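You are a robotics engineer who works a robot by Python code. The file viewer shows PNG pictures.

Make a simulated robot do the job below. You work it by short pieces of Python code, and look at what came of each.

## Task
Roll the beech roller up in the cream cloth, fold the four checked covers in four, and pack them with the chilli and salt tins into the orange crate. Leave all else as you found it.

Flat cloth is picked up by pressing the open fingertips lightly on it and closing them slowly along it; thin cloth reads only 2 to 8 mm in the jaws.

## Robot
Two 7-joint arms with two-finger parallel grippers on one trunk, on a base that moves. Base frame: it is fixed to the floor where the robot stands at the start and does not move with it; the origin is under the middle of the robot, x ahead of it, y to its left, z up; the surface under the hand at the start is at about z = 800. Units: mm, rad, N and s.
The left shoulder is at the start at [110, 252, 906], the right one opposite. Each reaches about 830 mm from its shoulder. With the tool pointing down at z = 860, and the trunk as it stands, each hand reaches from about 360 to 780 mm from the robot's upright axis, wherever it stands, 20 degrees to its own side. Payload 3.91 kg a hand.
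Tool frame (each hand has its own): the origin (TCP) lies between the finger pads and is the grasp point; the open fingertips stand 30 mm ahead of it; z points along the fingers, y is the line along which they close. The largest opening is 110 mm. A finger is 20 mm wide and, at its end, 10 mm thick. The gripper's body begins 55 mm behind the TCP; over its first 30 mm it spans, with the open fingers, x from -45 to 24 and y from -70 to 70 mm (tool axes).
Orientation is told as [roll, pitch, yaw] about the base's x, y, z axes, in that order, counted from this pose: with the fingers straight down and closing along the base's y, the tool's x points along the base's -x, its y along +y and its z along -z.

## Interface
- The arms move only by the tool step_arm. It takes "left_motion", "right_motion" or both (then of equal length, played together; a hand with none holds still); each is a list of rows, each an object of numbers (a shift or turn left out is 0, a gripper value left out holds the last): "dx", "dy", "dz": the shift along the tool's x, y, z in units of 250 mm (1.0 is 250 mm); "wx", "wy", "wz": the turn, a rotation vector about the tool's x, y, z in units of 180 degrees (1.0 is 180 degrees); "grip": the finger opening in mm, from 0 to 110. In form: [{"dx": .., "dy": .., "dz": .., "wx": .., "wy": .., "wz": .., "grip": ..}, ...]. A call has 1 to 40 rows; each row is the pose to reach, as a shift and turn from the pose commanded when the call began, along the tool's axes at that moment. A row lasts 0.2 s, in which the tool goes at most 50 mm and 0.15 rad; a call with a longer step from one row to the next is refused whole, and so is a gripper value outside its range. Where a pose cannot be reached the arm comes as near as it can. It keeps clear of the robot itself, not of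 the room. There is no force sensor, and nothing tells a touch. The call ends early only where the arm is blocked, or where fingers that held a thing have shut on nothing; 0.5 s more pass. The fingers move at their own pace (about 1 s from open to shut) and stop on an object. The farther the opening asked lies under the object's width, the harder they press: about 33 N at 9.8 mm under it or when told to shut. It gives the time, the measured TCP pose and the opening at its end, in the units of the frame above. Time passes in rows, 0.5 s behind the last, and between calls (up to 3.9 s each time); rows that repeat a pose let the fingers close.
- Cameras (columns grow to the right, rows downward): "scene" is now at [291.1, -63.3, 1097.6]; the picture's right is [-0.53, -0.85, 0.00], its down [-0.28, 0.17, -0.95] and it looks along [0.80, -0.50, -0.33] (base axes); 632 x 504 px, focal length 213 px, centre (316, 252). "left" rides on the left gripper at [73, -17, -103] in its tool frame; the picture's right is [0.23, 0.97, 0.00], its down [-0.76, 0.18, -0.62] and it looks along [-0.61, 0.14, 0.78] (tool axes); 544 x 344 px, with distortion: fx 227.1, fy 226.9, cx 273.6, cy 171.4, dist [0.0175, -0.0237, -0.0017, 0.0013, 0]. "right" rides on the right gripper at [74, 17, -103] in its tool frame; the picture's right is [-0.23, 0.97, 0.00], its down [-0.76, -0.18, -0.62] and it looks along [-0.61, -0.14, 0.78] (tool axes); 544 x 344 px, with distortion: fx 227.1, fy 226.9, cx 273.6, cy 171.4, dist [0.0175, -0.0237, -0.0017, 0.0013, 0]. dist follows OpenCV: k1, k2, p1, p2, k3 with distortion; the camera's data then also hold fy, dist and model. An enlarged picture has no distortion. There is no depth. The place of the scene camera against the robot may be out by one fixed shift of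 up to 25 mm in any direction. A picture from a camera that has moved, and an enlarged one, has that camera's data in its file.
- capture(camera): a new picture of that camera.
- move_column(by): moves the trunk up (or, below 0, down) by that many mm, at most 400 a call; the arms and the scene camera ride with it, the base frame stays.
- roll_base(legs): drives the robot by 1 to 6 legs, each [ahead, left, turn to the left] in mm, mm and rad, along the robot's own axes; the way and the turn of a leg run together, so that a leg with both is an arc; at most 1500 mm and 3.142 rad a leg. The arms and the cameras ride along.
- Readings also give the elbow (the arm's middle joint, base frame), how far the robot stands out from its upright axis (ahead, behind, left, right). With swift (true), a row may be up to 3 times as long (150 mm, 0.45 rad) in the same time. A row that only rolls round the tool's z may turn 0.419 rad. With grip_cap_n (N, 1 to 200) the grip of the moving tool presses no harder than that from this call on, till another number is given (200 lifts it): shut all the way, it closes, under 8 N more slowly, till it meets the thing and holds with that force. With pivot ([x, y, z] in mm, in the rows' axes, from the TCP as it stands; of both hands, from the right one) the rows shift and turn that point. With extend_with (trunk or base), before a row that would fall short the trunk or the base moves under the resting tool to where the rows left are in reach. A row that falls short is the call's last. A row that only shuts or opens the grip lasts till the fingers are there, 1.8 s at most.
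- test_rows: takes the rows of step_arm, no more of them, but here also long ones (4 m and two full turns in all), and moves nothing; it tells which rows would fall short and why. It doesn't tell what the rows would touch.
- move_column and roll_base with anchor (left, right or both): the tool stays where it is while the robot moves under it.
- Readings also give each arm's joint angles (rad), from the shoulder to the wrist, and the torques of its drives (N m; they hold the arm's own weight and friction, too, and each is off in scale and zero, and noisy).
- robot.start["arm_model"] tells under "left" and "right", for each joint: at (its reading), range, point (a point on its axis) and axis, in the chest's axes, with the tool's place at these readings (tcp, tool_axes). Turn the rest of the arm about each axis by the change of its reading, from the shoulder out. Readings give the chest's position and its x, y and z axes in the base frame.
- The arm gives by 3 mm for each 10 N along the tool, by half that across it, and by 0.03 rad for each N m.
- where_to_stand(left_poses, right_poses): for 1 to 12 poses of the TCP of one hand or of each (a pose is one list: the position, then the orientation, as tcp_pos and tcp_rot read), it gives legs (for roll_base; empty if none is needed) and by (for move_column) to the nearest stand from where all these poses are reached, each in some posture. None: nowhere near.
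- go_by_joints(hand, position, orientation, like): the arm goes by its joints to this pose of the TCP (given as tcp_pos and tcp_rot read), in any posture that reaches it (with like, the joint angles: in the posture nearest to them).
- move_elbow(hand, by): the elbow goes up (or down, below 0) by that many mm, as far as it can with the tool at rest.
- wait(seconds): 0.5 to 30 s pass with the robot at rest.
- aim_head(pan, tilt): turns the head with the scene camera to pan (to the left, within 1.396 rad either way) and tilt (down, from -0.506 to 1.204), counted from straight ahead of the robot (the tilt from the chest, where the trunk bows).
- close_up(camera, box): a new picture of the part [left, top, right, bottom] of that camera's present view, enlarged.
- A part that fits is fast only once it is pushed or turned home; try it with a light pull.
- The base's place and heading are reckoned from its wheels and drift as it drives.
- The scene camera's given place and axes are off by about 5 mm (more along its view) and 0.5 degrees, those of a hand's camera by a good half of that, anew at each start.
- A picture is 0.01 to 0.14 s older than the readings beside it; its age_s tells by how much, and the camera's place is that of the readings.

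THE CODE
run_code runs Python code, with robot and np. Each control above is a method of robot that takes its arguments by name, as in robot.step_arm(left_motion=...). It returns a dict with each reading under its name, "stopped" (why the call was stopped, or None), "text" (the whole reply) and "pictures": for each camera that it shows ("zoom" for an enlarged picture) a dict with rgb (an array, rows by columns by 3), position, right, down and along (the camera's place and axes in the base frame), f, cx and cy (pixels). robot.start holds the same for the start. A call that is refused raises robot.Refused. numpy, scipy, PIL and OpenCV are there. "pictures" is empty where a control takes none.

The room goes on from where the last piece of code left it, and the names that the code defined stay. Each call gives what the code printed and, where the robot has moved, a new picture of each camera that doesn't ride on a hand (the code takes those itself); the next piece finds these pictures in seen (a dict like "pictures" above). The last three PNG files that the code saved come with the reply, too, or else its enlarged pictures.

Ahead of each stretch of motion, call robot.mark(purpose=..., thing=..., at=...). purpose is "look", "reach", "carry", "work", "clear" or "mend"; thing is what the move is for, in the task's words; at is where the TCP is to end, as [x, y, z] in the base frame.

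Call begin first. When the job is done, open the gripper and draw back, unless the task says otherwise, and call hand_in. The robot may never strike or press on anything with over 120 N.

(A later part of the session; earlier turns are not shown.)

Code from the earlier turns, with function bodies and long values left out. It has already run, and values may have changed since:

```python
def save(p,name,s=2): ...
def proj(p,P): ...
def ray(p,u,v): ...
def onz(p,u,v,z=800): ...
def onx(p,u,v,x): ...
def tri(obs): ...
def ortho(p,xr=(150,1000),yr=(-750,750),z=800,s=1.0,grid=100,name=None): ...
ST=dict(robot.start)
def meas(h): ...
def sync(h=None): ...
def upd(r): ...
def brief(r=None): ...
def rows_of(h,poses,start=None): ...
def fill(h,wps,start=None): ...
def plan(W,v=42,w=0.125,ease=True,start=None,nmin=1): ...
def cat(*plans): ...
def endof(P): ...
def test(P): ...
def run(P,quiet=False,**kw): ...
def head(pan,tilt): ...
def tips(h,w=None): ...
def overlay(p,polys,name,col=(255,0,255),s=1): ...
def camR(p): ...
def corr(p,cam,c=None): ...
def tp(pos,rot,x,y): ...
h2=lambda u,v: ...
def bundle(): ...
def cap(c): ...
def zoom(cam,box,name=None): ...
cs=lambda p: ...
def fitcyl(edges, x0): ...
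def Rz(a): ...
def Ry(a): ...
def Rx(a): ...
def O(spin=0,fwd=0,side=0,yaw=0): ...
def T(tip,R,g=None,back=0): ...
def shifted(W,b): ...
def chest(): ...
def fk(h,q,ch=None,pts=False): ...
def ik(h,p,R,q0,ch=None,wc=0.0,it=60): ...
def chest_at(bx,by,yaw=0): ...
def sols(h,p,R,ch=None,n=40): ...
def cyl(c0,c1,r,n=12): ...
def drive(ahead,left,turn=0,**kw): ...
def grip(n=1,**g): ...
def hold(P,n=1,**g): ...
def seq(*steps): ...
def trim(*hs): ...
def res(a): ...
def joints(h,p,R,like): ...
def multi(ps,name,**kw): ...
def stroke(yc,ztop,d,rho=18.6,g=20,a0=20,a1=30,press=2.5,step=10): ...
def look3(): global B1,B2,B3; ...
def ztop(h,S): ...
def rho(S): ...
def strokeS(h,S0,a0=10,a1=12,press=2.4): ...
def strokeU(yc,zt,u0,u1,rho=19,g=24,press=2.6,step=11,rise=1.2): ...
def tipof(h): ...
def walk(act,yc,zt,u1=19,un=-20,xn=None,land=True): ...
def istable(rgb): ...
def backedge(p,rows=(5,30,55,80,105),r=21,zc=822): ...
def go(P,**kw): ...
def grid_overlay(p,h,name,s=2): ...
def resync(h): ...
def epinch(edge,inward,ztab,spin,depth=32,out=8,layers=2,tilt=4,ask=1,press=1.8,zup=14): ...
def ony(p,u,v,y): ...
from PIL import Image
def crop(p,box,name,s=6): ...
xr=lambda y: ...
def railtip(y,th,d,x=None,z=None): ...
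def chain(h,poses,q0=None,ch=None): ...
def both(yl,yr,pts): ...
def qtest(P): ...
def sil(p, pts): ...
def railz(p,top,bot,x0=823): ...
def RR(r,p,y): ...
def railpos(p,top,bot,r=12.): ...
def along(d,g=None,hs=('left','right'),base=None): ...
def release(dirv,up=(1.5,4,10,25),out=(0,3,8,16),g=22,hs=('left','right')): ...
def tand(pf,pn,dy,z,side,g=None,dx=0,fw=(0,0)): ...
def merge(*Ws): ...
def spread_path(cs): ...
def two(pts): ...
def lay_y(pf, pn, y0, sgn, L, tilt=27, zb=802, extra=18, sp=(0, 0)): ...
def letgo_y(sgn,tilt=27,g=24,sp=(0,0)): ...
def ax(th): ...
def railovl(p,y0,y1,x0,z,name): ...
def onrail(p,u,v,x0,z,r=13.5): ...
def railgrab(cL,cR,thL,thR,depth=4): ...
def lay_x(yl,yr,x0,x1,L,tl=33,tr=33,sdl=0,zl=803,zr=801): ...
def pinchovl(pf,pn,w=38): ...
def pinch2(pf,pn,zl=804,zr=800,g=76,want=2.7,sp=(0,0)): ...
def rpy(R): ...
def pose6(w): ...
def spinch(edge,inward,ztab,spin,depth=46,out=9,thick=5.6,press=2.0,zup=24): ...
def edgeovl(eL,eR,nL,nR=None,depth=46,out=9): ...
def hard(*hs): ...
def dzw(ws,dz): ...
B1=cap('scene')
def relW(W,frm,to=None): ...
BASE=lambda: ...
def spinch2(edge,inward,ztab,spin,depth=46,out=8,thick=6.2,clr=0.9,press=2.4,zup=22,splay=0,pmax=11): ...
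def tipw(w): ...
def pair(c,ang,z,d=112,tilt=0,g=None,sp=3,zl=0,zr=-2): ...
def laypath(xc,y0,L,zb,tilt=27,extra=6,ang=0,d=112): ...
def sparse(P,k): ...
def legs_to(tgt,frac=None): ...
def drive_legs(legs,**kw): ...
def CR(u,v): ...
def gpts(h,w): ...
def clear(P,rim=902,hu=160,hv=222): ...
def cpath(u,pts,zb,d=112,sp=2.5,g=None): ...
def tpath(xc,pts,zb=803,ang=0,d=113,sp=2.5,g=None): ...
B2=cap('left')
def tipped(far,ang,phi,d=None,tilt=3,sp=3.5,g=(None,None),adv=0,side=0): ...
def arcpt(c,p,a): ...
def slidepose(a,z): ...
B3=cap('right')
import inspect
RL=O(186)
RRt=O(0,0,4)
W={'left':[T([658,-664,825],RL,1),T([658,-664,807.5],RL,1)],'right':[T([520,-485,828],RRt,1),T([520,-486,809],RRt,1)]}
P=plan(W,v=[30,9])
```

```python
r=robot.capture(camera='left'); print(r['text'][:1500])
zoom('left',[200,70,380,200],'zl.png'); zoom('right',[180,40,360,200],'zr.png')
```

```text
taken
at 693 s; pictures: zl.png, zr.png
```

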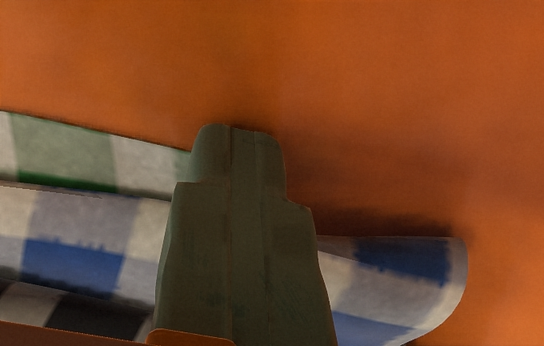

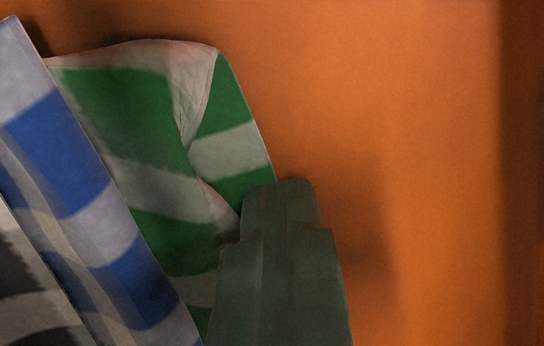

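```python
RRt=O(0,7,4)
P1=plan({'left':[T([658,-664,808.3],RL,1)],'right':[T([520,-486,807.5],RRt,1)]},v=10,w=0.08)
print(clear(P1)); run(P1)
```

```text
{'left': 26.0, 'right': 12.0}
TEXT ["left joints allow a turn about the tool's z of: [4.363, -1.396]", "right joints allow a turn about the tool's z of: [1.92, -4.363]"]
left [ 657.9 -664.1  840.3] [  -0.4    0.1 -174. ] w 0.0 err [-0.1 -0.1  2. ] 0.007 q [1.957, 0.209, -1.791, 1.211, -1.562, 1.33, 1.511] el [581.0, -377.0, 1105.2]
right [ 519.  -487.2  839.6] [ 4.2 -8.2 -0.7] w 0.0 err [2.7 0.9 2.4] 0.022 q [1.995, -0.222, -1.871, 1.511, 1.414, -1.178, 1.396] el [397.0, -781.0, 1115.9]
t 693.5 base [109.8, -492.5, -0.401] chest [146.1, -511.4, 1147.3] [0.8243, -0.3465, -0.4478] trunk [-401.0, 113.0] head [0.002, 0.782]
at 694 s; pictures: scene
```

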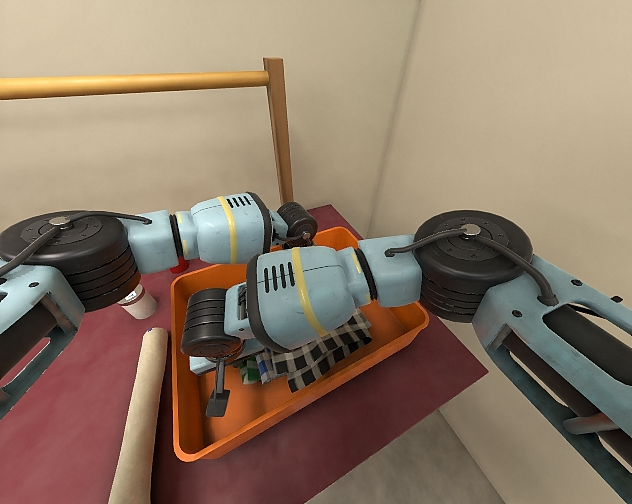

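```python
robot.mark(purpose='mend',thing='green checked cover',at=[652,-690,839])
P1=plan({'left':[T([652,-690,809],RL,1)],'right':[T([520,-486,807.5],RRt,1)]},v=8,w=0.08)
run(P1)
look3()
```

```text
TEXT ["left joints allow a turn about the tool's z of: [4.363, -1.396]", "right joints allow a turn about the tool's z of: [1.92, -4.363]"]
left [ 652.6 -689.2  840.3] [  -0.5    0.1 -174. ] w 0.0 err [0.6 0.8 1.3] 0.009 q [1.946, 0.129, -1.782, 1.121, -1.555, 1.342, 1.501] el [572.0, -401.9, 1102.0]
right [ 518.9 -487.4  839.6] [ 4.3 -8.2 -0.7] w 0.0 err [2.6 0.7 2.4] 0.022 q [1.995, -0.22, -1.871, 1.513, 1.414, -1.176, 1.396] el [397.0, -781.0, 1115.9]
t 694.8 base [109.8, -492.5, -0.401] chest [146.2, -511.5, 1147.3] [0.8242, -0.3464, -0.4479] trunk [-401.0, 113.0] head [0.002, 0.782]
at 695 s; pictures: scene, l.png, r.png
```

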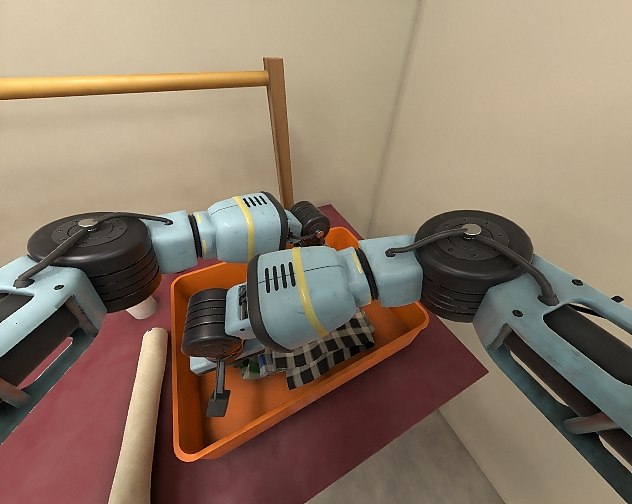

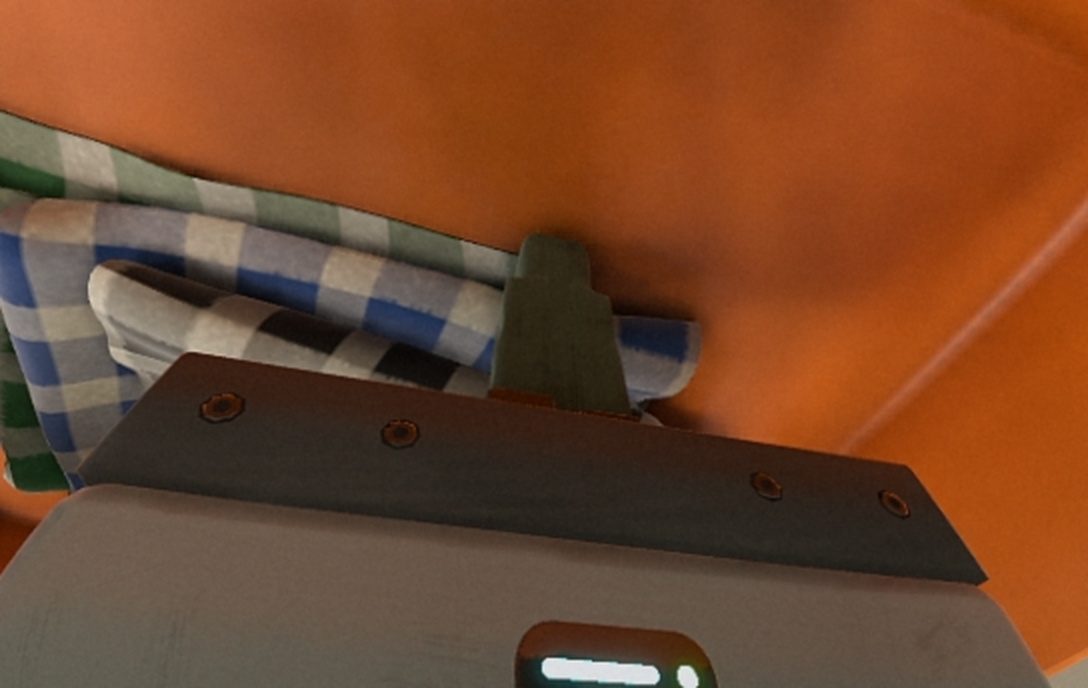

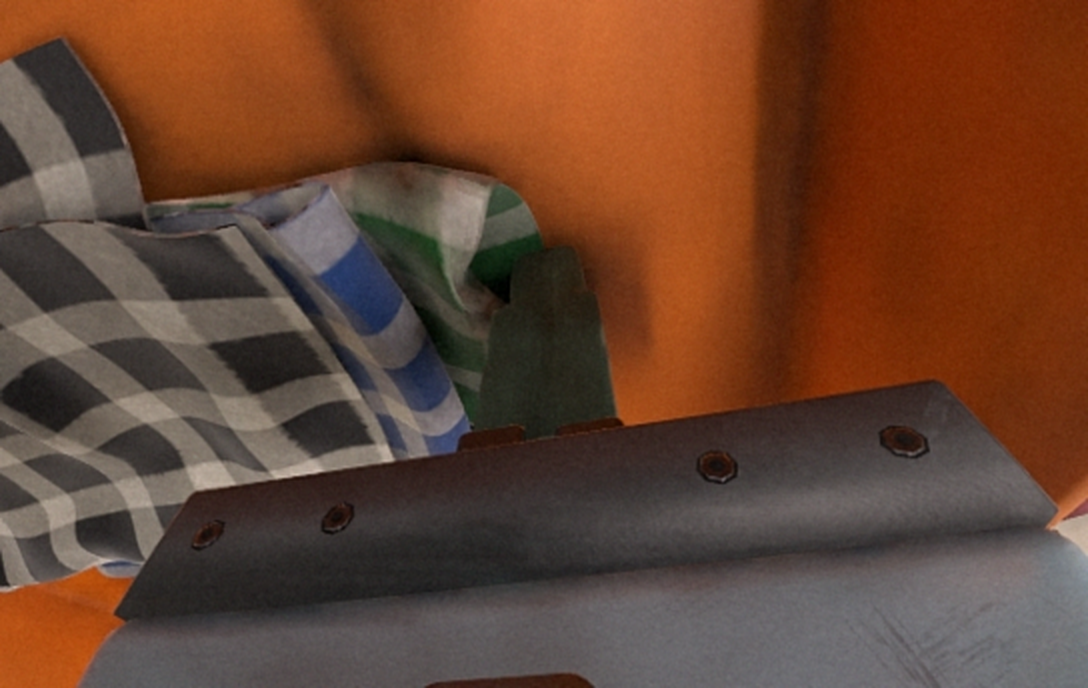

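```python
a,c=spinch2(np.array([645.,390]),np.array([-1.,0]),802,90,splay=-3)
np.set_printoptions(precision=2,suppress=True)
for w in a: print(tipw(w), w[2], w[1][:,2], w[1][:,1])
print(len(c))
for w in c: print(tipw(w), w[2], w[1][:,2])
print(pair(np.array([600,0]),90,900,d=195,tilt=20,g=1))
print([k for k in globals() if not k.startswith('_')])
print({k:v for k,v in ST.items() if k not in('pictures','text')})
```

```text
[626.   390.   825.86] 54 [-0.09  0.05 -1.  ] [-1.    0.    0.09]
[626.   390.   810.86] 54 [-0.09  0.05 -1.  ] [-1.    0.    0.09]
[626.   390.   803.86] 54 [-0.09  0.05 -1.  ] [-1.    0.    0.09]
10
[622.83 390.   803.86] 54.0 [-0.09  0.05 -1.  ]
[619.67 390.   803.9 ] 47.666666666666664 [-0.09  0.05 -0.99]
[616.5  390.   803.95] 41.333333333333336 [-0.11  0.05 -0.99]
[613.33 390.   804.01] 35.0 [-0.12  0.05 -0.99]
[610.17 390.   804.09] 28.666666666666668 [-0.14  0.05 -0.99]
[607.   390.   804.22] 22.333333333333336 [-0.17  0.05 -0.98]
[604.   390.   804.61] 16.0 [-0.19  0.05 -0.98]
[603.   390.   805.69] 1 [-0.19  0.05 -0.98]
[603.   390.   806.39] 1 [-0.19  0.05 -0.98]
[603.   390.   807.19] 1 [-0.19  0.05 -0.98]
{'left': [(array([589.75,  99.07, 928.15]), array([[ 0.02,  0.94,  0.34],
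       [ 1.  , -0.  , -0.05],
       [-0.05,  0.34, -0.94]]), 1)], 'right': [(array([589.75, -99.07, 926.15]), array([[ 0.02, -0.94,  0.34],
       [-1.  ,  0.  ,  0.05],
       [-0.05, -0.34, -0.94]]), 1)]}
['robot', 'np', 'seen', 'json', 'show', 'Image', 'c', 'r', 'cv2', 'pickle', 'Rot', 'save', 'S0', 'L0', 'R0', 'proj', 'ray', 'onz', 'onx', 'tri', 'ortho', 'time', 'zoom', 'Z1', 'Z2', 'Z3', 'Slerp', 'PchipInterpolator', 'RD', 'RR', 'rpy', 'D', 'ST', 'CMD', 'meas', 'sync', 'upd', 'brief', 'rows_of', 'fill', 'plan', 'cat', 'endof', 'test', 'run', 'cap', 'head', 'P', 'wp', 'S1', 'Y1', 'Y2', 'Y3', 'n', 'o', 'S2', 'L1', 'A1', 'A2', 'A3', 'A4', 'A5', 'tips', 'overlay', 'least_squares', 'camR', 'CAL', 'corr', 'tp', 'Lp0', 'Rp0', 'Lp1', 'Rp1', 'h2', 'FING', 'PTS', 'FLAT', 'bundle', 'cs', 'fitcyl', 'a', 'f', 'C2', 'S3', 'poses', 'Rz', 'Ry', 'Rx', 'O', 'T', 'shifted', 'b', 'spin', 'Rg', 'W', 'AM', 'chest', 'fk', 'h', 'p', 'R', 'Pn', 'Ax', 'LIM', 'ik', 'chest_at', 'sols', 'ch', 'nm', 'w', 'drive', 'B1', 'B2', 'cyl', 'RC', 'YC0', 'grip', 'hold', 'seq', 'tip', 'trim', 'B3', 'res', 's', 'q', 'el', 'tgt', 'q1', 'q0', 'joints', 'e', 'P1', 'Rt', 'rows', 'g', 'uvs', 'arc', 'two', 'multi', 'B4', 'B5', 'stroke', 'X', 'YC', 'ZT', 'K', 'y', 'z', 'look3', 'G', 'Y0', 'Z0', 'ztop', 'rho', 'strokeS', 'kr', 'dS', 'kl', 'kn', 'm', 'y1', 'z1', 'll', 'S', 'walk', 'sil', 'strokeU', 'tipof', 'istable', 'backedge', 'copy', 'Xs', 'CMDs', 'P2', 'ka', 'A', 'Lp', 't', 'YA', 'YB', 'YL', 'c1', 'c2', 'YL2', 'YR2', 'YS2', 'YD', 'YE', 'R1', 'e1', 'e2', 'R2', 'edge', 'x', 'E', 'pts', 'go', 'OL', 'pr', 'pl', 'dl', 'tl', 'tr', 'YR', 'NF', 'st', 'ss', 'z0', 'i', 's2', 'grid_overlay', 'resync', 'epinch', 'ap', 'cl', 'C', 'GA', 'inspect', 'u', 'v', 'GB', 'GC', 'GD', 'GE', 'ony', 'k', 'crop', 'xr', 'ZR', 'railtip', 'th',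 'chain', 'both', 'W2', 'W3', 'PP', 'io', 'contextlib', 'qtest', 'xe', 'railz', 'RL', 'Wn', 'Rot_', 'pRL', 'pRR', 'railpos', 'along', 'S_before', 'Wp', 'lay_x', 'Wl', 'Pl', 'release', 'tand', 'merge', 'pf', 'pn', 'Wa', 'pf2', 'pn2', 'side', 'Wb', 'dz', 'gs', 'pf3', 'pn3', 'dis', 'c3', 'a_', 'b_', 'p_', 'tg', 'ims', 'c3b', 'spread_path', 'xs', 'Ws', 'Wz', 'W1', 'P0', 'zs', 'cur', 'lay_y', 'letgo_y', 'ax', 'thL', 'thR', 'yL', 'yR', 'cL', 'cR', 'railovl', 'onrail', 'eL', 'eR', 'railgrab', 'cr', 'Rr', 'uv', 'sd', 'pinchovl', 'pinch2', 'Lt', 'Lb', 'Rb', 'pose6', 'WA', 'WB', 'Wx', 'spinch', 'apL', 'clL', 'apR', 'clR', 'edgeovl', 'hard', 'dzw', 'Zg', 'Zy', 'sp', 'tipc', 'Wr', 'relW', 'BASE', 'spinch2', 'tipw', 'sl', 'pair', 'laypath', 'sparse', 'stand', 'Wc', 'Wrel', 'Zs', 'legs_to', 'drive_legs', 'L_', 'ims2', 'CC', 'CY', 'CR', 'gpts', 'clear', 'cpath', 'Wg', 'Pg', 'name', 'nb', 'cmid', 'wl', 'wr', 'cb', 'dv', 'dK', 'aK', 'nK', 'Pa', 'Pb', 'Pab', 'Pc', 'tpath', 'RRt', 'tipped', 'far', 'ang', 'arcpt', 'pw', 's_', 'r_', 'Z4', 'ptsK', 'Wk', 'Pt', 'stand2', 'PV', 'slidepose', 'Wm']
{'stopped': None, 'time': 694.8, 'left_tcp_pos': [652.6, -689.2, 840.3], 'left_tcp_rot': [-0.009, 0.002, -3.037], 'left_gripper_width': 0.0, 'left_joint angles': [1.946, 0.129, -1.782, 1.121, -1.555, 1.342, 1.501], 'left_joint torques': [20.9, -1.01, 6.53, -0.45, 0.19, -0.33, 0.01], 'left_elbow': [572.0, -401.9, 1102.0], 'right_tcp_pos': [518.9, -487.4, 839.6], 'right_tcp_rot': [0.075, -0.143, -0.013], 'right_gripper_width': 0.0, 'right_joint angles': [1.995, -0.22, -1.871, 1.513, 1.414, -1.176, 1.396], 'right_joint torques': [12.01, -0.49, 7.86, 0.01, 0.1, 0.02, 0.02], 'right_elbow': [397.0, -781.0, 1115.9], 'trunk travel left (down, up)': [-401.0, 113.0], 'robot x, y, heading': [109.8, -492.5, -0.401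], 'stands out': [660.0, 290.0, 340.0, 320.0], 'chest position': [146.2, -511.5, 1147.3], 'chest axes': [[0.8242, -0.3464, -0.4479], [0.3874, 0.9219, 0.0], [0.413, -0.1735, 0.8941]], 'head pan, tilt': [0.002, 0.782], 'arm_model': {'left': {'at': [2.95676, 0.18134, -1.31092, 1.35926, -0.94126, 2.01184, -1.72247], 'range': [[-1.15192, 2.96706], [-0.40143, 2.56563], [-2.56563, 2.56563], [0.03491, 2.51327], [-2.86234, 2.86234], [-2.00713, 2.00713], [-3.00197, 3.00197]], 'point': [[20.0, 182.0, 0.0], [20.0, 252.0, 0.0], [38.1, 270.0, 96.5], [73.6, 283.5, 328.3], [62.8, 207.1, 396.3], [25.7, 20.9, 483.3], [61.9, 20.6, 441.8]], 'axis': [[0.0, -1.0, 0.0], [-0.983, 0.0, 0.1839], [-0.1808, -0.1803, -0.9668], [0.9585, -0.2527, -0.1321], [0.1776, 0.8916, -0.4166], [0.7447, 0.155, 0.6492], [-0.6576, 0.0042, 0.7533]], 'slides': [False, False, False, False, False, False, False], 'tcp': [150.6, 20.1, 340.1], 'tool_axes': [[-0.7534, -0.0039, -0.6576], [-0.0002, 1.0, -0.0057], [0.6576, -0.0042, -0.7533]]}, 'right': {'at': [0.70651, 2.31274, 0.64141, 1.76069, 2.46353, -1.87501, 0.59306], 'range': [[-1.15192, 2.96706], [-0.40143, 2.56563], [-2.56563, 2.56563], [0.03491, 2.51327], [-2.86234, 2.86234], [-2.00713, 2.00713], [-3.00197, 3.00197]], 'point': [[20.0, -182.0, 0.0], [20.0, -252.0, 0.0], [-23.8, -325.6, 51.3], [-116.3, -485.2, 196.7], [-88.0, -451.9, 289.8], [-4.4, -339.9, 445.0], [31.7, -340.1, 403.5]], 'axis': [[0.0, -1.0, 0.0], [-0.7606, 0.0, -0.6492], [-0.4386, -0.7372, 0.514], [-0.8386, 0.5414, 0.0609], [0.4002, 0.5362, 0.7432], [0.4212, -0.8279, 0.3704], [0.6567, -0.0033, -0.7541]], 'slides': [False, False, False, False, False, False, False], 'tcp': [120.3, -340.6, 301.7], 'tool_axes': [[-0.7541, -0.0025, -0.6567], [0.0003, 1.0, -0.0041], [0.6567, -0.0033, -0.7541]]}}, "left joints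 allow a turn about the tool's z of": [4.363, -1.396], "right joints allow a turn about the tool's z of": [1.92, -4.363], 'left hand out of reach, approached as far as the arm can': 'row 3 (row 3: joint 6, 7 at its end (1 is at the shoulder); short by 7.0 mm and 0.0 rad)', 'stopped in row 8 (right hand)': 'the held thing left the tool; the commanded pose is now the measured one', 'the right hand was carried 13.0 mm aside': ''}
at 695 s; pictures: none, as the robot has not moved
```

```python
def pickW(yl=585,yr=392,xe=645):
    aL,cL=spinch2(np.array([xe,yl*1.]),np.array([-1.,0]),803,270,splay=3)
    aR,cR=spinch2(np.array([xe,yr*1.]),np.array([-1.,0]),802,90,splay=-3)
    return {'left':aL+[cL[-1]],'right':aR+[cR[-1]]}
Wp=pickW()
def p6(w):
    return list(map(float,w[0]))+list(map(float,rpy(w[1])))
print(rpy(Wp['left'][0][1]))
for st_ in [(120,225,0.0),(120,225,0.15),(120,225,0.3),(140,200,0.25),(100,225,0.2)]:
    Wr=relW(Wp,st_)
    W={'left':[T([660,-690,960],O(186),1),(Wr['left'][0][0]+[0,0,150],Wr['left'][0][1],1)]+Wr['left'],
       'right':[T([520,-486,960],O(0),1),(Wr['right'][0][0]+[0,0,150],Wr['right'][0][1],1)]+Wr['right']}
    P=plan(W,v=48,w=0.14,ease=False)
    print(st_,len(P['left'])); test(P)
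```

```text
[-0.08539301618773143, -0.05216943689465903, -1.5663326162856335]
(120, 225, 0.0) 22
22 rows: right hand would fall short: row 10, 11, 12, 13, 14, 15, 16, 17, 18, 19, 20, 21, 22 (row 10: the arm would meet the robot's body; short by 8.0 mm and 0.052 rad; no clear posture reaches the last pose from here; it does with the base 71.0 mm ahead and 71.0 to the left and the trunk moved by -150.0; it does with the tool turned by [-0.209, -0.471, -0.035] rad about the base axes; with extend_with the robot looks for a place from which the rows are in reach)
(120, 225, 0.15) 21
21 rows: every row is in reach
(120, 225, 0.3) 20
20 rows: every row is in reach
(140, 200, 0.25) 20
20 rows: every row is in reach
(100, 225, 0.2) 21
21 rows: every row is in reach
at 695 s; pictures: scene
```

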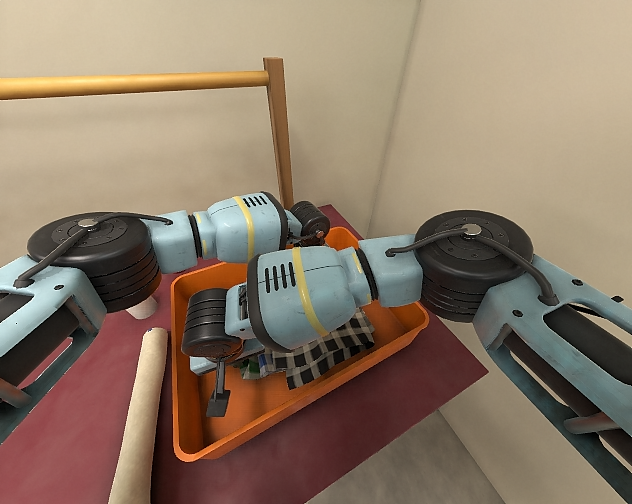

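```python
standY=(120,225,0.28)
Wtr={'left':[T([560,570,965],O(270,0,0),54)],'right':[T([560,370,965],O(90,0,0),54)]}
Wr=relW(Wtr,standY)
print([tipw(Wr[h][0]) for h in Wr])
W={'left':[T([652,-690,835],O(186),1),T([655,-675,935],O(190),1)]+Wr['left'],
   'right':[T([519,-487,835],O(0,5,4),1),T([515,-500,935],O(4),1)]+Wr['right']}
P=plan(W,v=[20,40,45],w=0.13)
print(clear(P)); test(P)
# hand-to-hand distance
print([round(float(np.linalg.norm(a[0]-b[0]))) for a,b in zip(P['left'],P['right'])])
print(legs_to(standY))
```

```text
[array([ 668.86, -501.47,  965.  ]), array([ 542.94, -656.85,  965.  ])]
{'left': 34.4, 'right': 12.3}
12 rows: every row is in reach
[243, 242, 238, 231, 220, 202, 178, 153, 136, 142, 177, 200]
[[-33.85127465990658, 730.8447546390123, 0.681]]
at 695 s; pictures: scene
```

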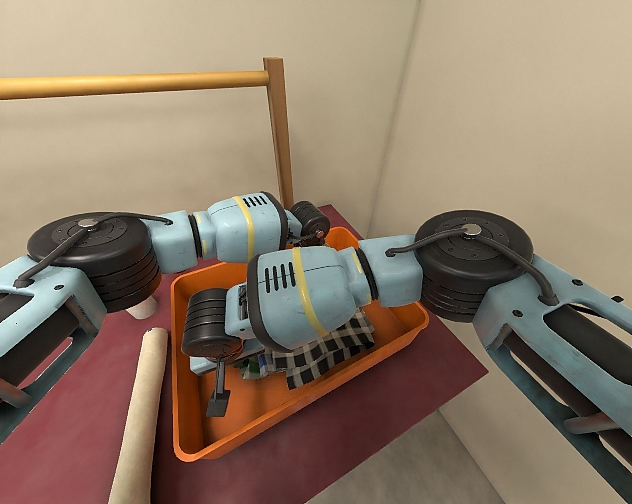

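```python
robot.mark(purpose='clear',thing='green checked cover',at=[669,-501,995])
W={'left':[T([652,-690,835],O(186),1),T([662,-675,935],O(190),1),T([690,-590,960],O(215),25)]+Wr['left'],
   'right':[T([519,-487,835],O(0,5,4),1),T([510,-500,935],O(4),1),T([495,-575,960],O(35),25)]+Wr['right']}
P=plan(W,v=[20,40,45,45],w=0.13)
print(clear(P)); test(P)
print([round(float(np.linalg.norm(a[0]-b[0]))) for a,b in zip(P['left'],P['right'])])
run(P)
look3()
def arcleg(A,B):
    A=np.array(A,float);B=np.array(B,float)
    d=B[:2]-A[:2]; c,s=np.cos(A[2]),np.sin(A[2]); d=np.array([c*d[0]+s*d[1],-s*d[0]+c*d[1]])
    t=B[2]-A[2]
    if abs(t)<1e-6: return [float(d[0]),float(d[1]),0.]
    M=np.array([[np.sin(t),-(1-np.cos(t))],[1-np.cos(t),np.sin(t)]])/t
    v=np.linalg.solve(M,d); return [float(v[0]),float(v[1]),float(t)]
print(arcleg(BASE(),standY), legs_to(standY))
```

```text
{'left': 34.5, 'right': 12.3}
12 rows: every row is in reach
[243, 242, 240, 236, 230, 221, 211, 202, 196, 186, 186, 200]
TEXT ["left joints allow a turn about the tool's z of: [5.236, -0.698]", "right joints allow a turn about the tool's z of: [3.316, -3.142]"]
left [ 669.3 -502.7  994.8] [  -0.4     0.11 -129.2 ] w 54.4 err [ 0.44 -1.23 -0.2 ] 0.008 q [2.239, 0.717, -1.721, 1.707, -1.415, 1.543, 2.26] el [581.0, -208.0, 1191.0]
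right [ 541.9 -656.2  995.5] [-0.46 -0.92 50.48] w 54.2 err [-1.04  0.65  0.5 ] 0.020 q [2.171, 0.182, -1.6, 1.62, 1.696, -1.545, 0.155] el [357.1, -907.3, 1185.0]
t 698.3 base [109.8, -492.5, -0.401] chest [146.3, -511.4, 1148.8] [0.825, -0.3467, -0.4463] trunk [-401.0, 113.0] head [0.002, 0.782]
[-33.85127465990658, 730.8447546390123, 0.681] [[-33.85127465990658, 730.8447546390123, 0.681]]
at 698 s; pictures: scene, l.png, r.png
```

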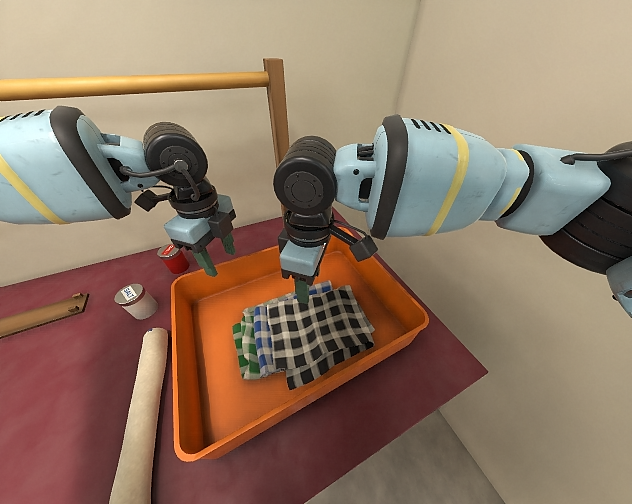

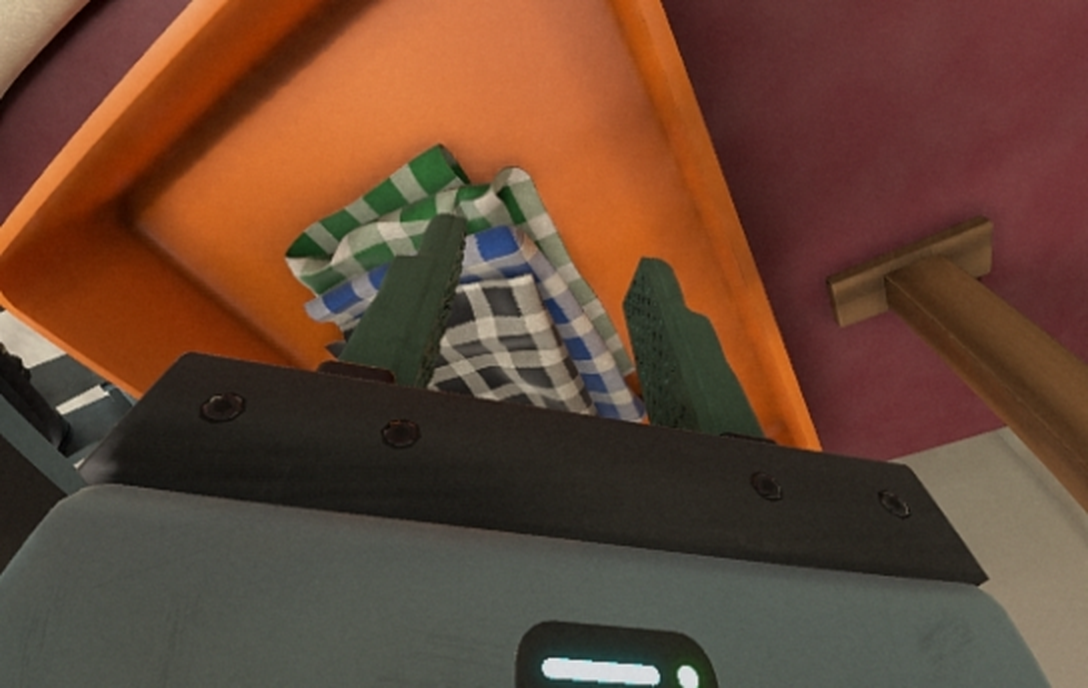

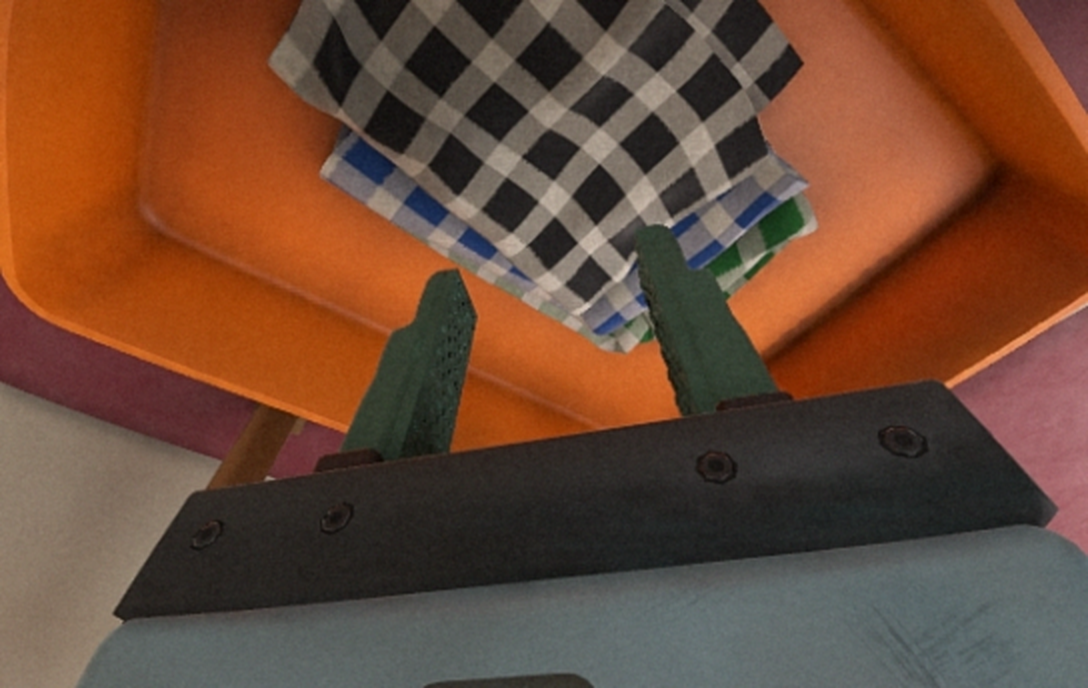

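```python
Zp=zoom('scene',[215,260,395,404],'s.png')
ortho(B2,(400,760),(-860,-400),z=815,s=2,grid=50,name='o1.png')
ortho(B3,(400,760),(-860,-400),z=820,s=2,grid=50,name='o2.png')
```

```text
at 698 s; pictures: s.png, o1.png, o2.png
```

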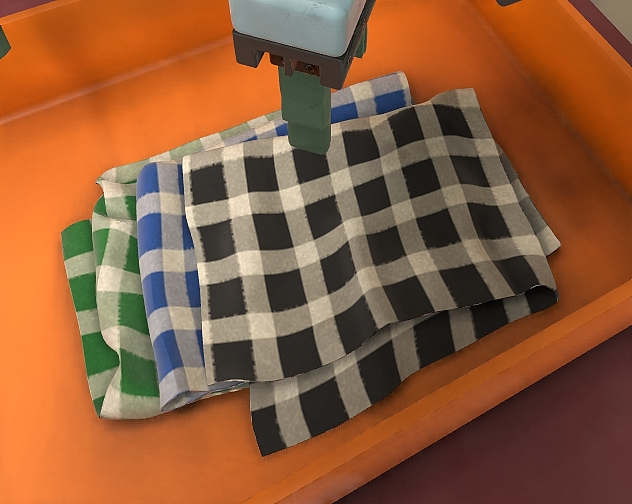

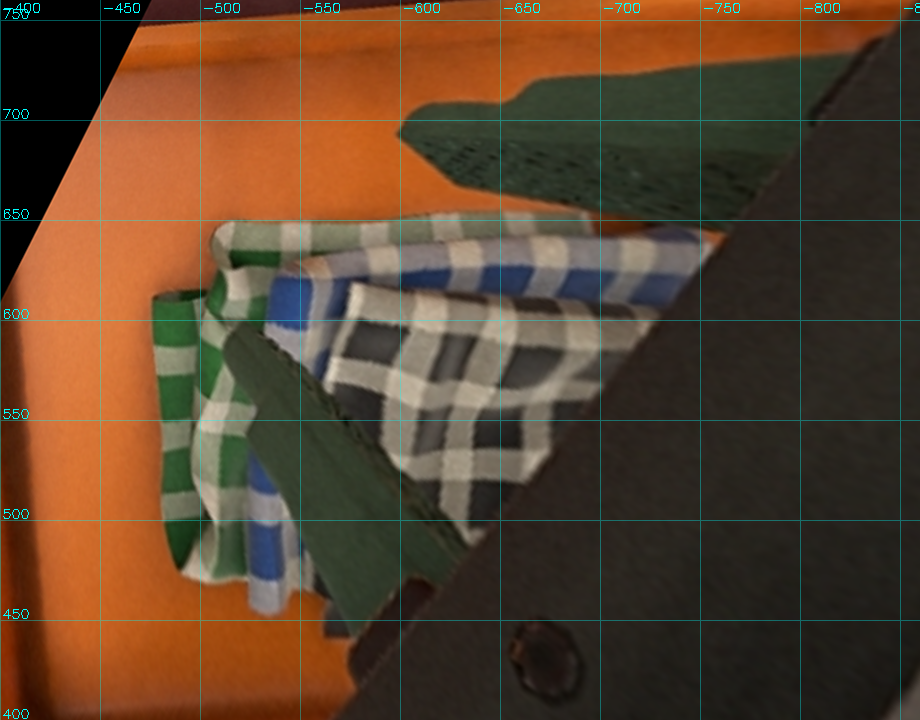

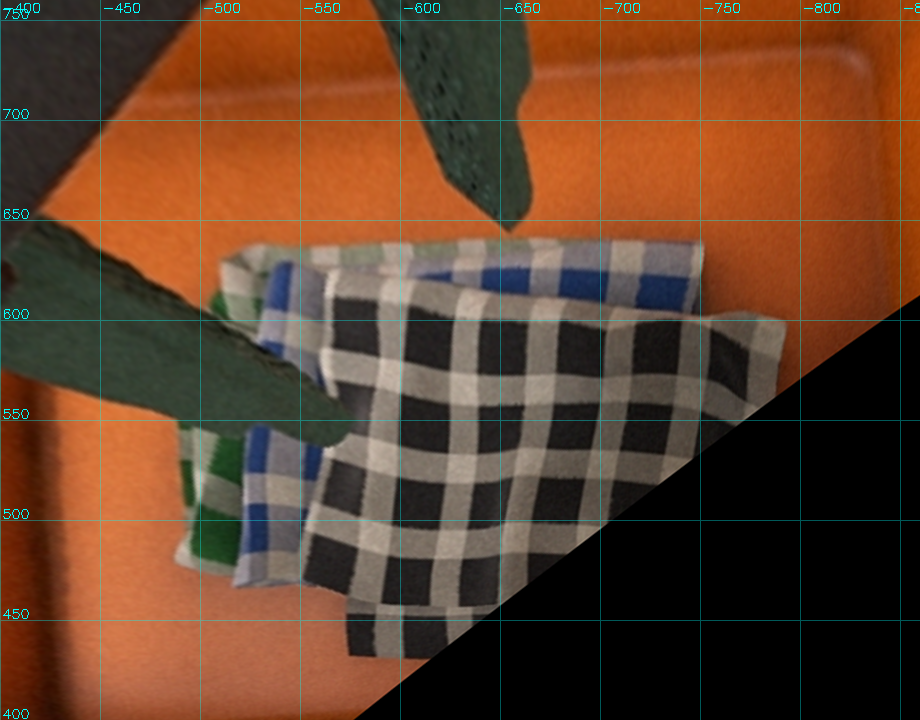

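```python
robot.mark(purpose='reach',thing='yellow checked cover',at=[560,570,995])
mid=(100,-135,-0.06)
legs=[arcleg(BASE(),mid),arcleg(mid,standY)]
print(legs)
drive_legs(legs)
trim('left','right')
print(BASE(),tipof('left'),tipof('right'))
look3()
```

```text
[[-91.66026246114711, 347.4871355313272, 0.341], [59.68638454292371, 357.347366941705, 0.34]]
left [551.1 579.4 994.6] [ -0.4    0.11 -90.13] w 54.4 err [ 7.47  4.19 -0.4 ] 0.013 q [2.239, 0.717, -1.721, 1.709, -1.415, 1.543, 2.26] el [296.9, 753.0, 1191.1]
right [549.5 379.9 995.4] [-0.46 -0.92 89.61] w 54.2 err [4.27 4.68 0.4 ] 0.023 q [2.171, 0.183, -1.6, 1.62, 1.696, -1.545, 0.155] el [564.2, 68.9, 1185.1]
t 705.5 base [106.4, 226.7, 0.288] chest [150.8, 242.5, 1148.7] [0.8589, 0.2511, -0.4463] trunk [-403.0, 111.0] head [0.002, 0.782]
[106.4  226.7    0.29] [551.1 579.4 964.6] [549.5 379.9 965.4]
at 705 s; pictures: scene, l.png, r.png
```

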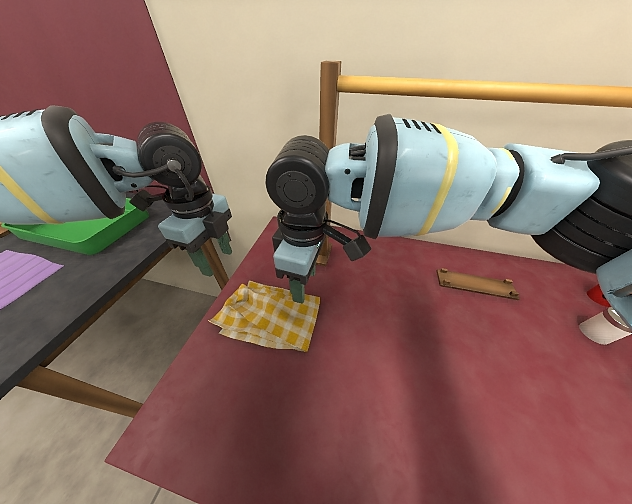

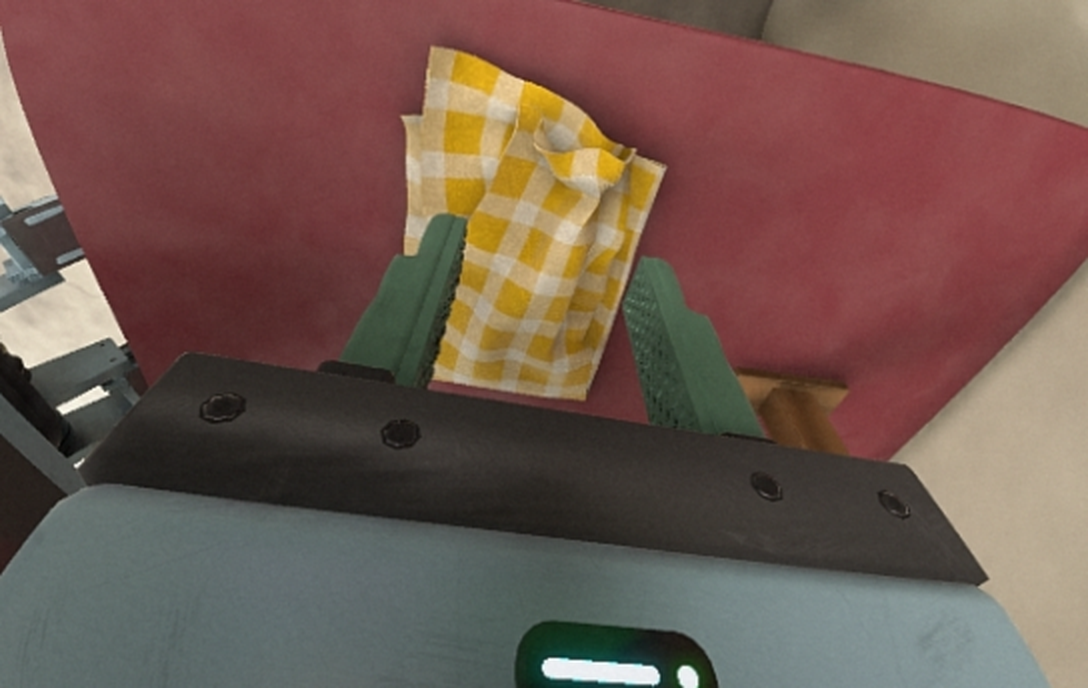

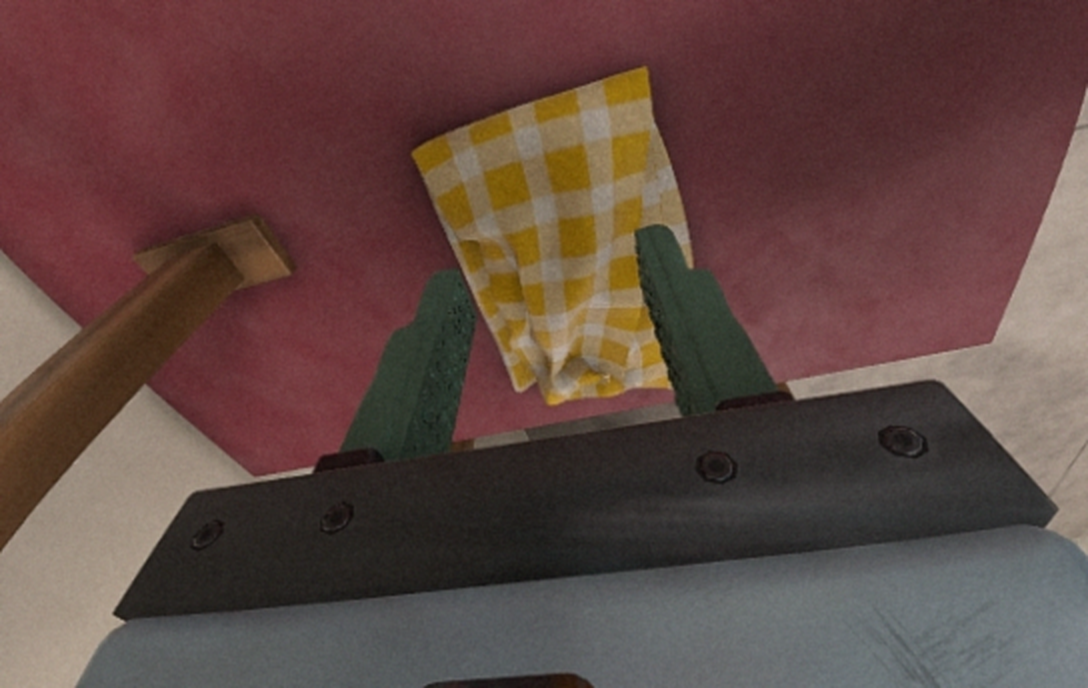

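```python
ZY1=zoom('scene',[200,255,330,359],'s.png')
ZY2=zoom('left',[170,10,370,137],None)
Image.fromarray(ZY2['rgb']).resize((1088,688),Image.LANCZOS).save('zl.png')
ortho(B2,(430,700),(330,660),z=806,s=3,grid=50,name='o1.png')
```

```text
at 705 s; pictures: s.png, zl.png, o1.png
```

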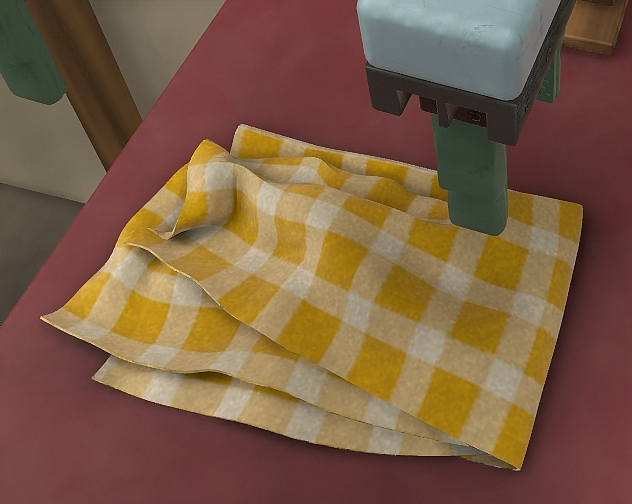

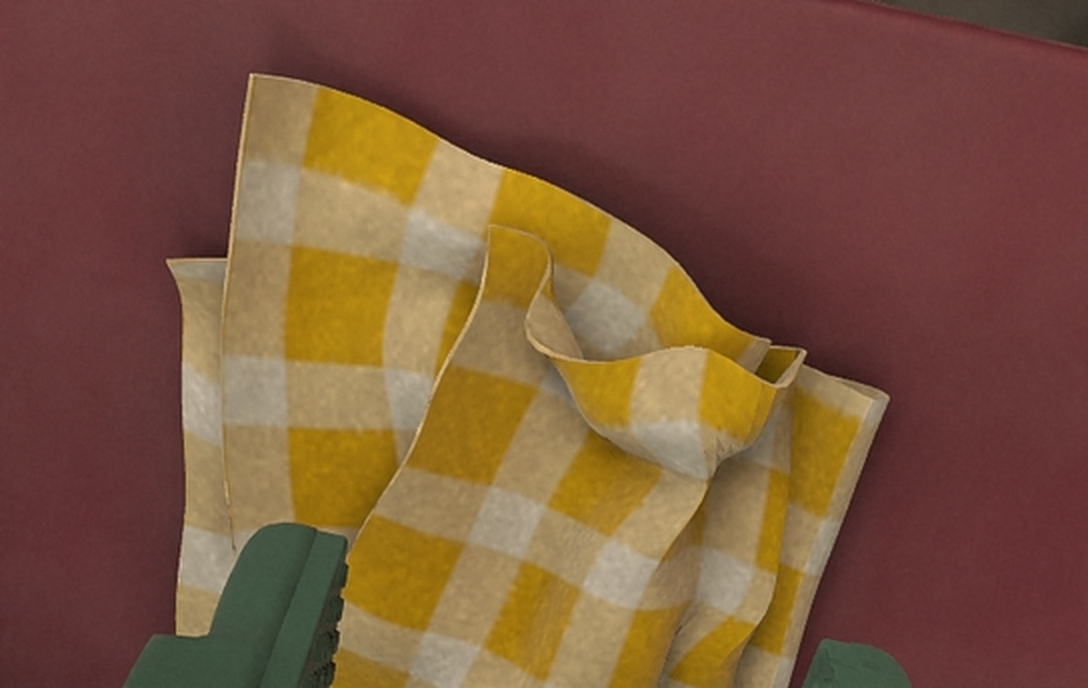

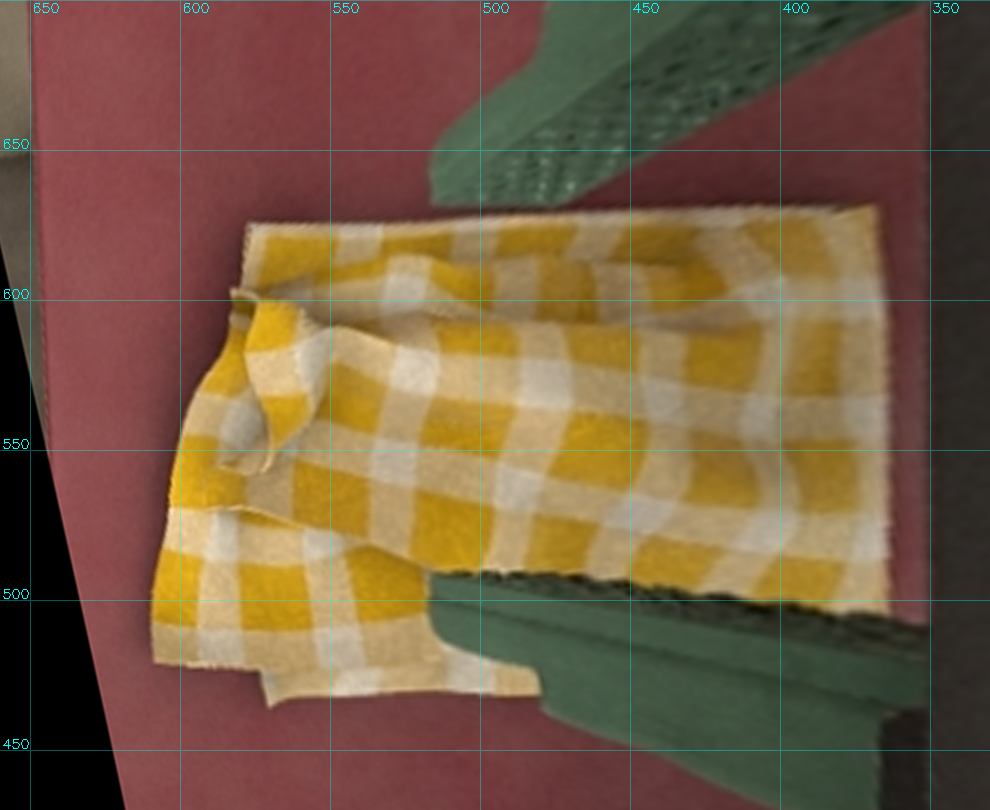

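```python
F={'top corner':((128,244),(490,226)),'S2':((165,237),(532,335)),'peak':((205,140),(705,348)),'fold end':((228,153),(803,350)),'lower fold':((240,125),(888,397)),'L3 corner':((41,318),(250,74)),'bottom corner':((92,378),(167,260))}
for k,(a,b) in F.items():
    print(k,tri([(ZY1,*a),(ZY2,b[0]/2,b[1]/2)]))
ortho(B3,(430,700),(330,660),z=806,s=3,grid=50,name='o2.png')
ZY3=zoom('right',[180,25,380,215],None)
Image.fromarray(ZY3['rgb']).resize((1088,688),Image.LANCZOS).save('zr.png')
```

```text
top corner (array([532.83, 593.93, 819.96]), [1.7, 1.7])
S2 (array([543.59, 576.62, 820.55]), [0.2, 0.2])
peak (array([585.59, 581.63, 838.04]), [9.4, 9.4])
fold end (array([606.47, 581.61, 806.42]), [3.0, 3.0])
lower fold (array([623.71, 579.46, 815.19]), [0.6, 0.6])
L3 corner (array([484.08, 609.77, 821.68]), [1.2, 1.2])
bottom corner (array([467.68, 571.99, 813.77]), [1.0, 1.0])
at 705 s; pictures: o2.png, zr.png
```

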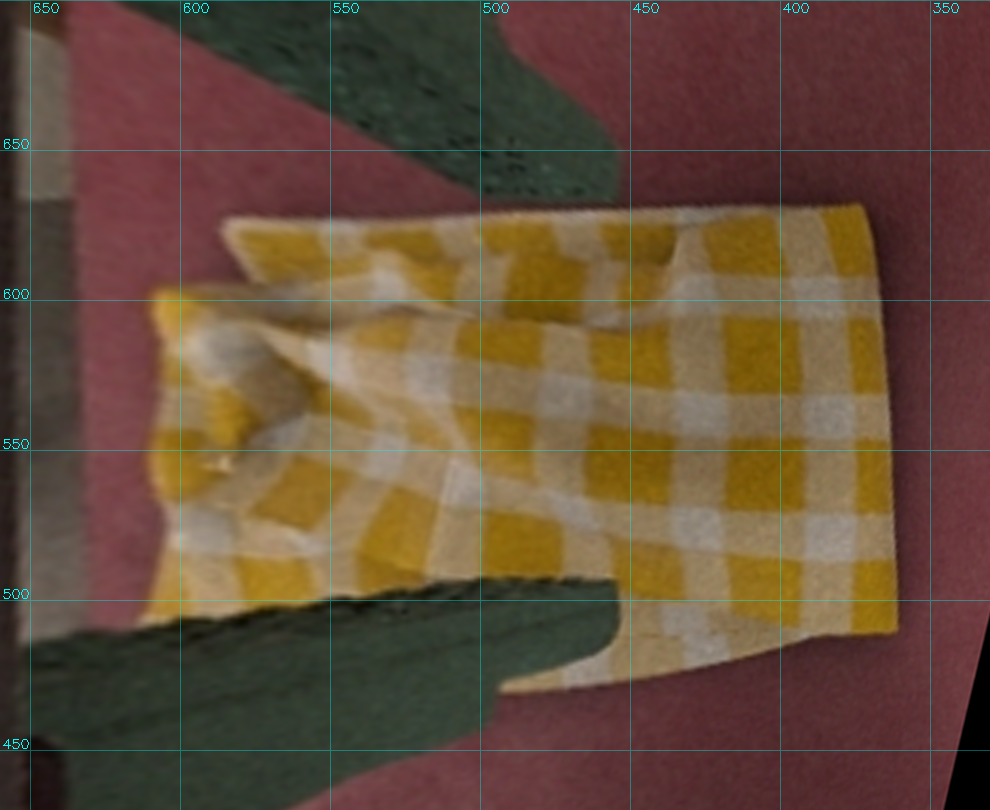

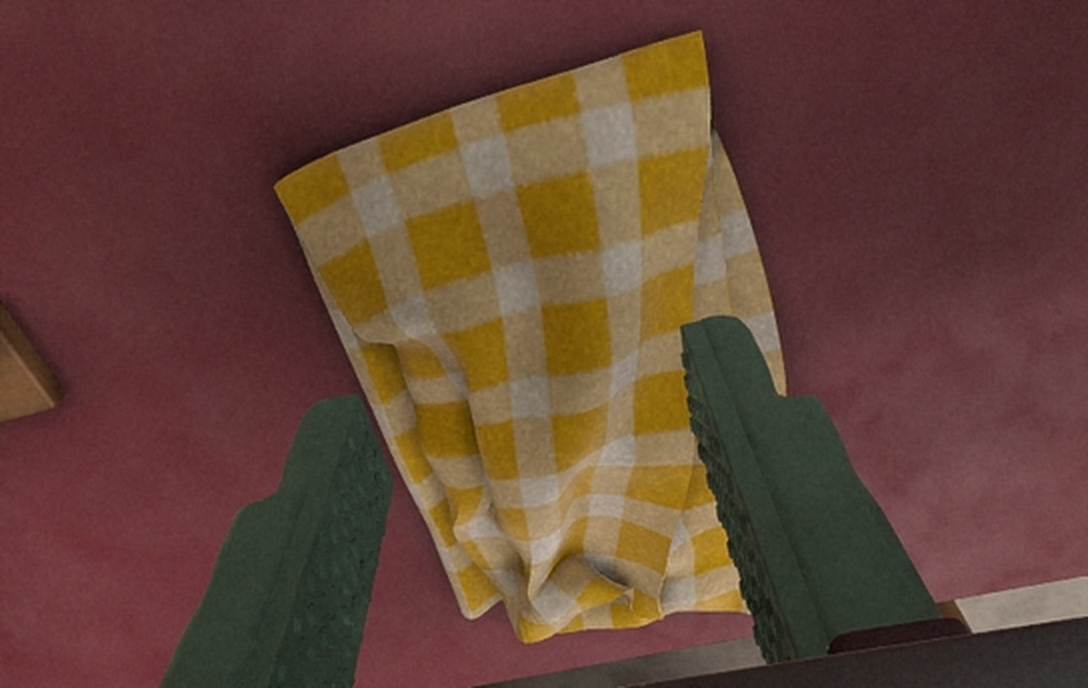

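```python
robot.mark(purpose='work',thing='yellow checked cover',at=[574,554,838])
RLy=O(270)
aR,cR=spinch2(np.array([631.,390]),np.array([-1.,0]),802,90,splay=-3)
print(tipw(aR[0]))
W={'left':[T([572,558,880],RLy,52),T([574,554,828],RLy,52)],'right':[T(tipw(aR[0])+[-10,0,70],aR[0][1],54),T(tipw(aR[0])+[0,0,25],aR[0][1],54)]}
P=plan(W,v=[40,25]); test(P); run(P)
look3()
```

```text
[612.   390.   825.86]
6 rows: every row is in reach
TEXT ["left joints allow a turn about the tool's z of: [5.236, -0.698]", "right joints allow a turn about the tool's z of: [3.142, -2.793]"]
left [572.8 554.5 857.6] [ -0.4    0.34 -90.64] w 51.4 err [-1.2  0.5 -0.4] 0.014 q [2.004, 0.597, -1.803, 1.597, -1.602, 1.332, 2.285] el [330.9, 728.0, 1124.1]
right [616.  389.2 881.4] [ 4.18 -3.9  89.09] w 54.2 err [1.45 0.77 0.69] 0.023 q [1.958, 0.159, -1.672, 1.319, 1.606, -1.382, -0.117] el [564.0, 77.0, 1110.9]
t 707.7 base [106.4, 226.9, 0.288] chest [150.7, 243.0, 1148.6] [0.8589, 0.2511, -0.4464] trunk [-403.0, 111.0] head [0.002, 0.782]
at 708 s; pictures: scene, l.png, r.png
```

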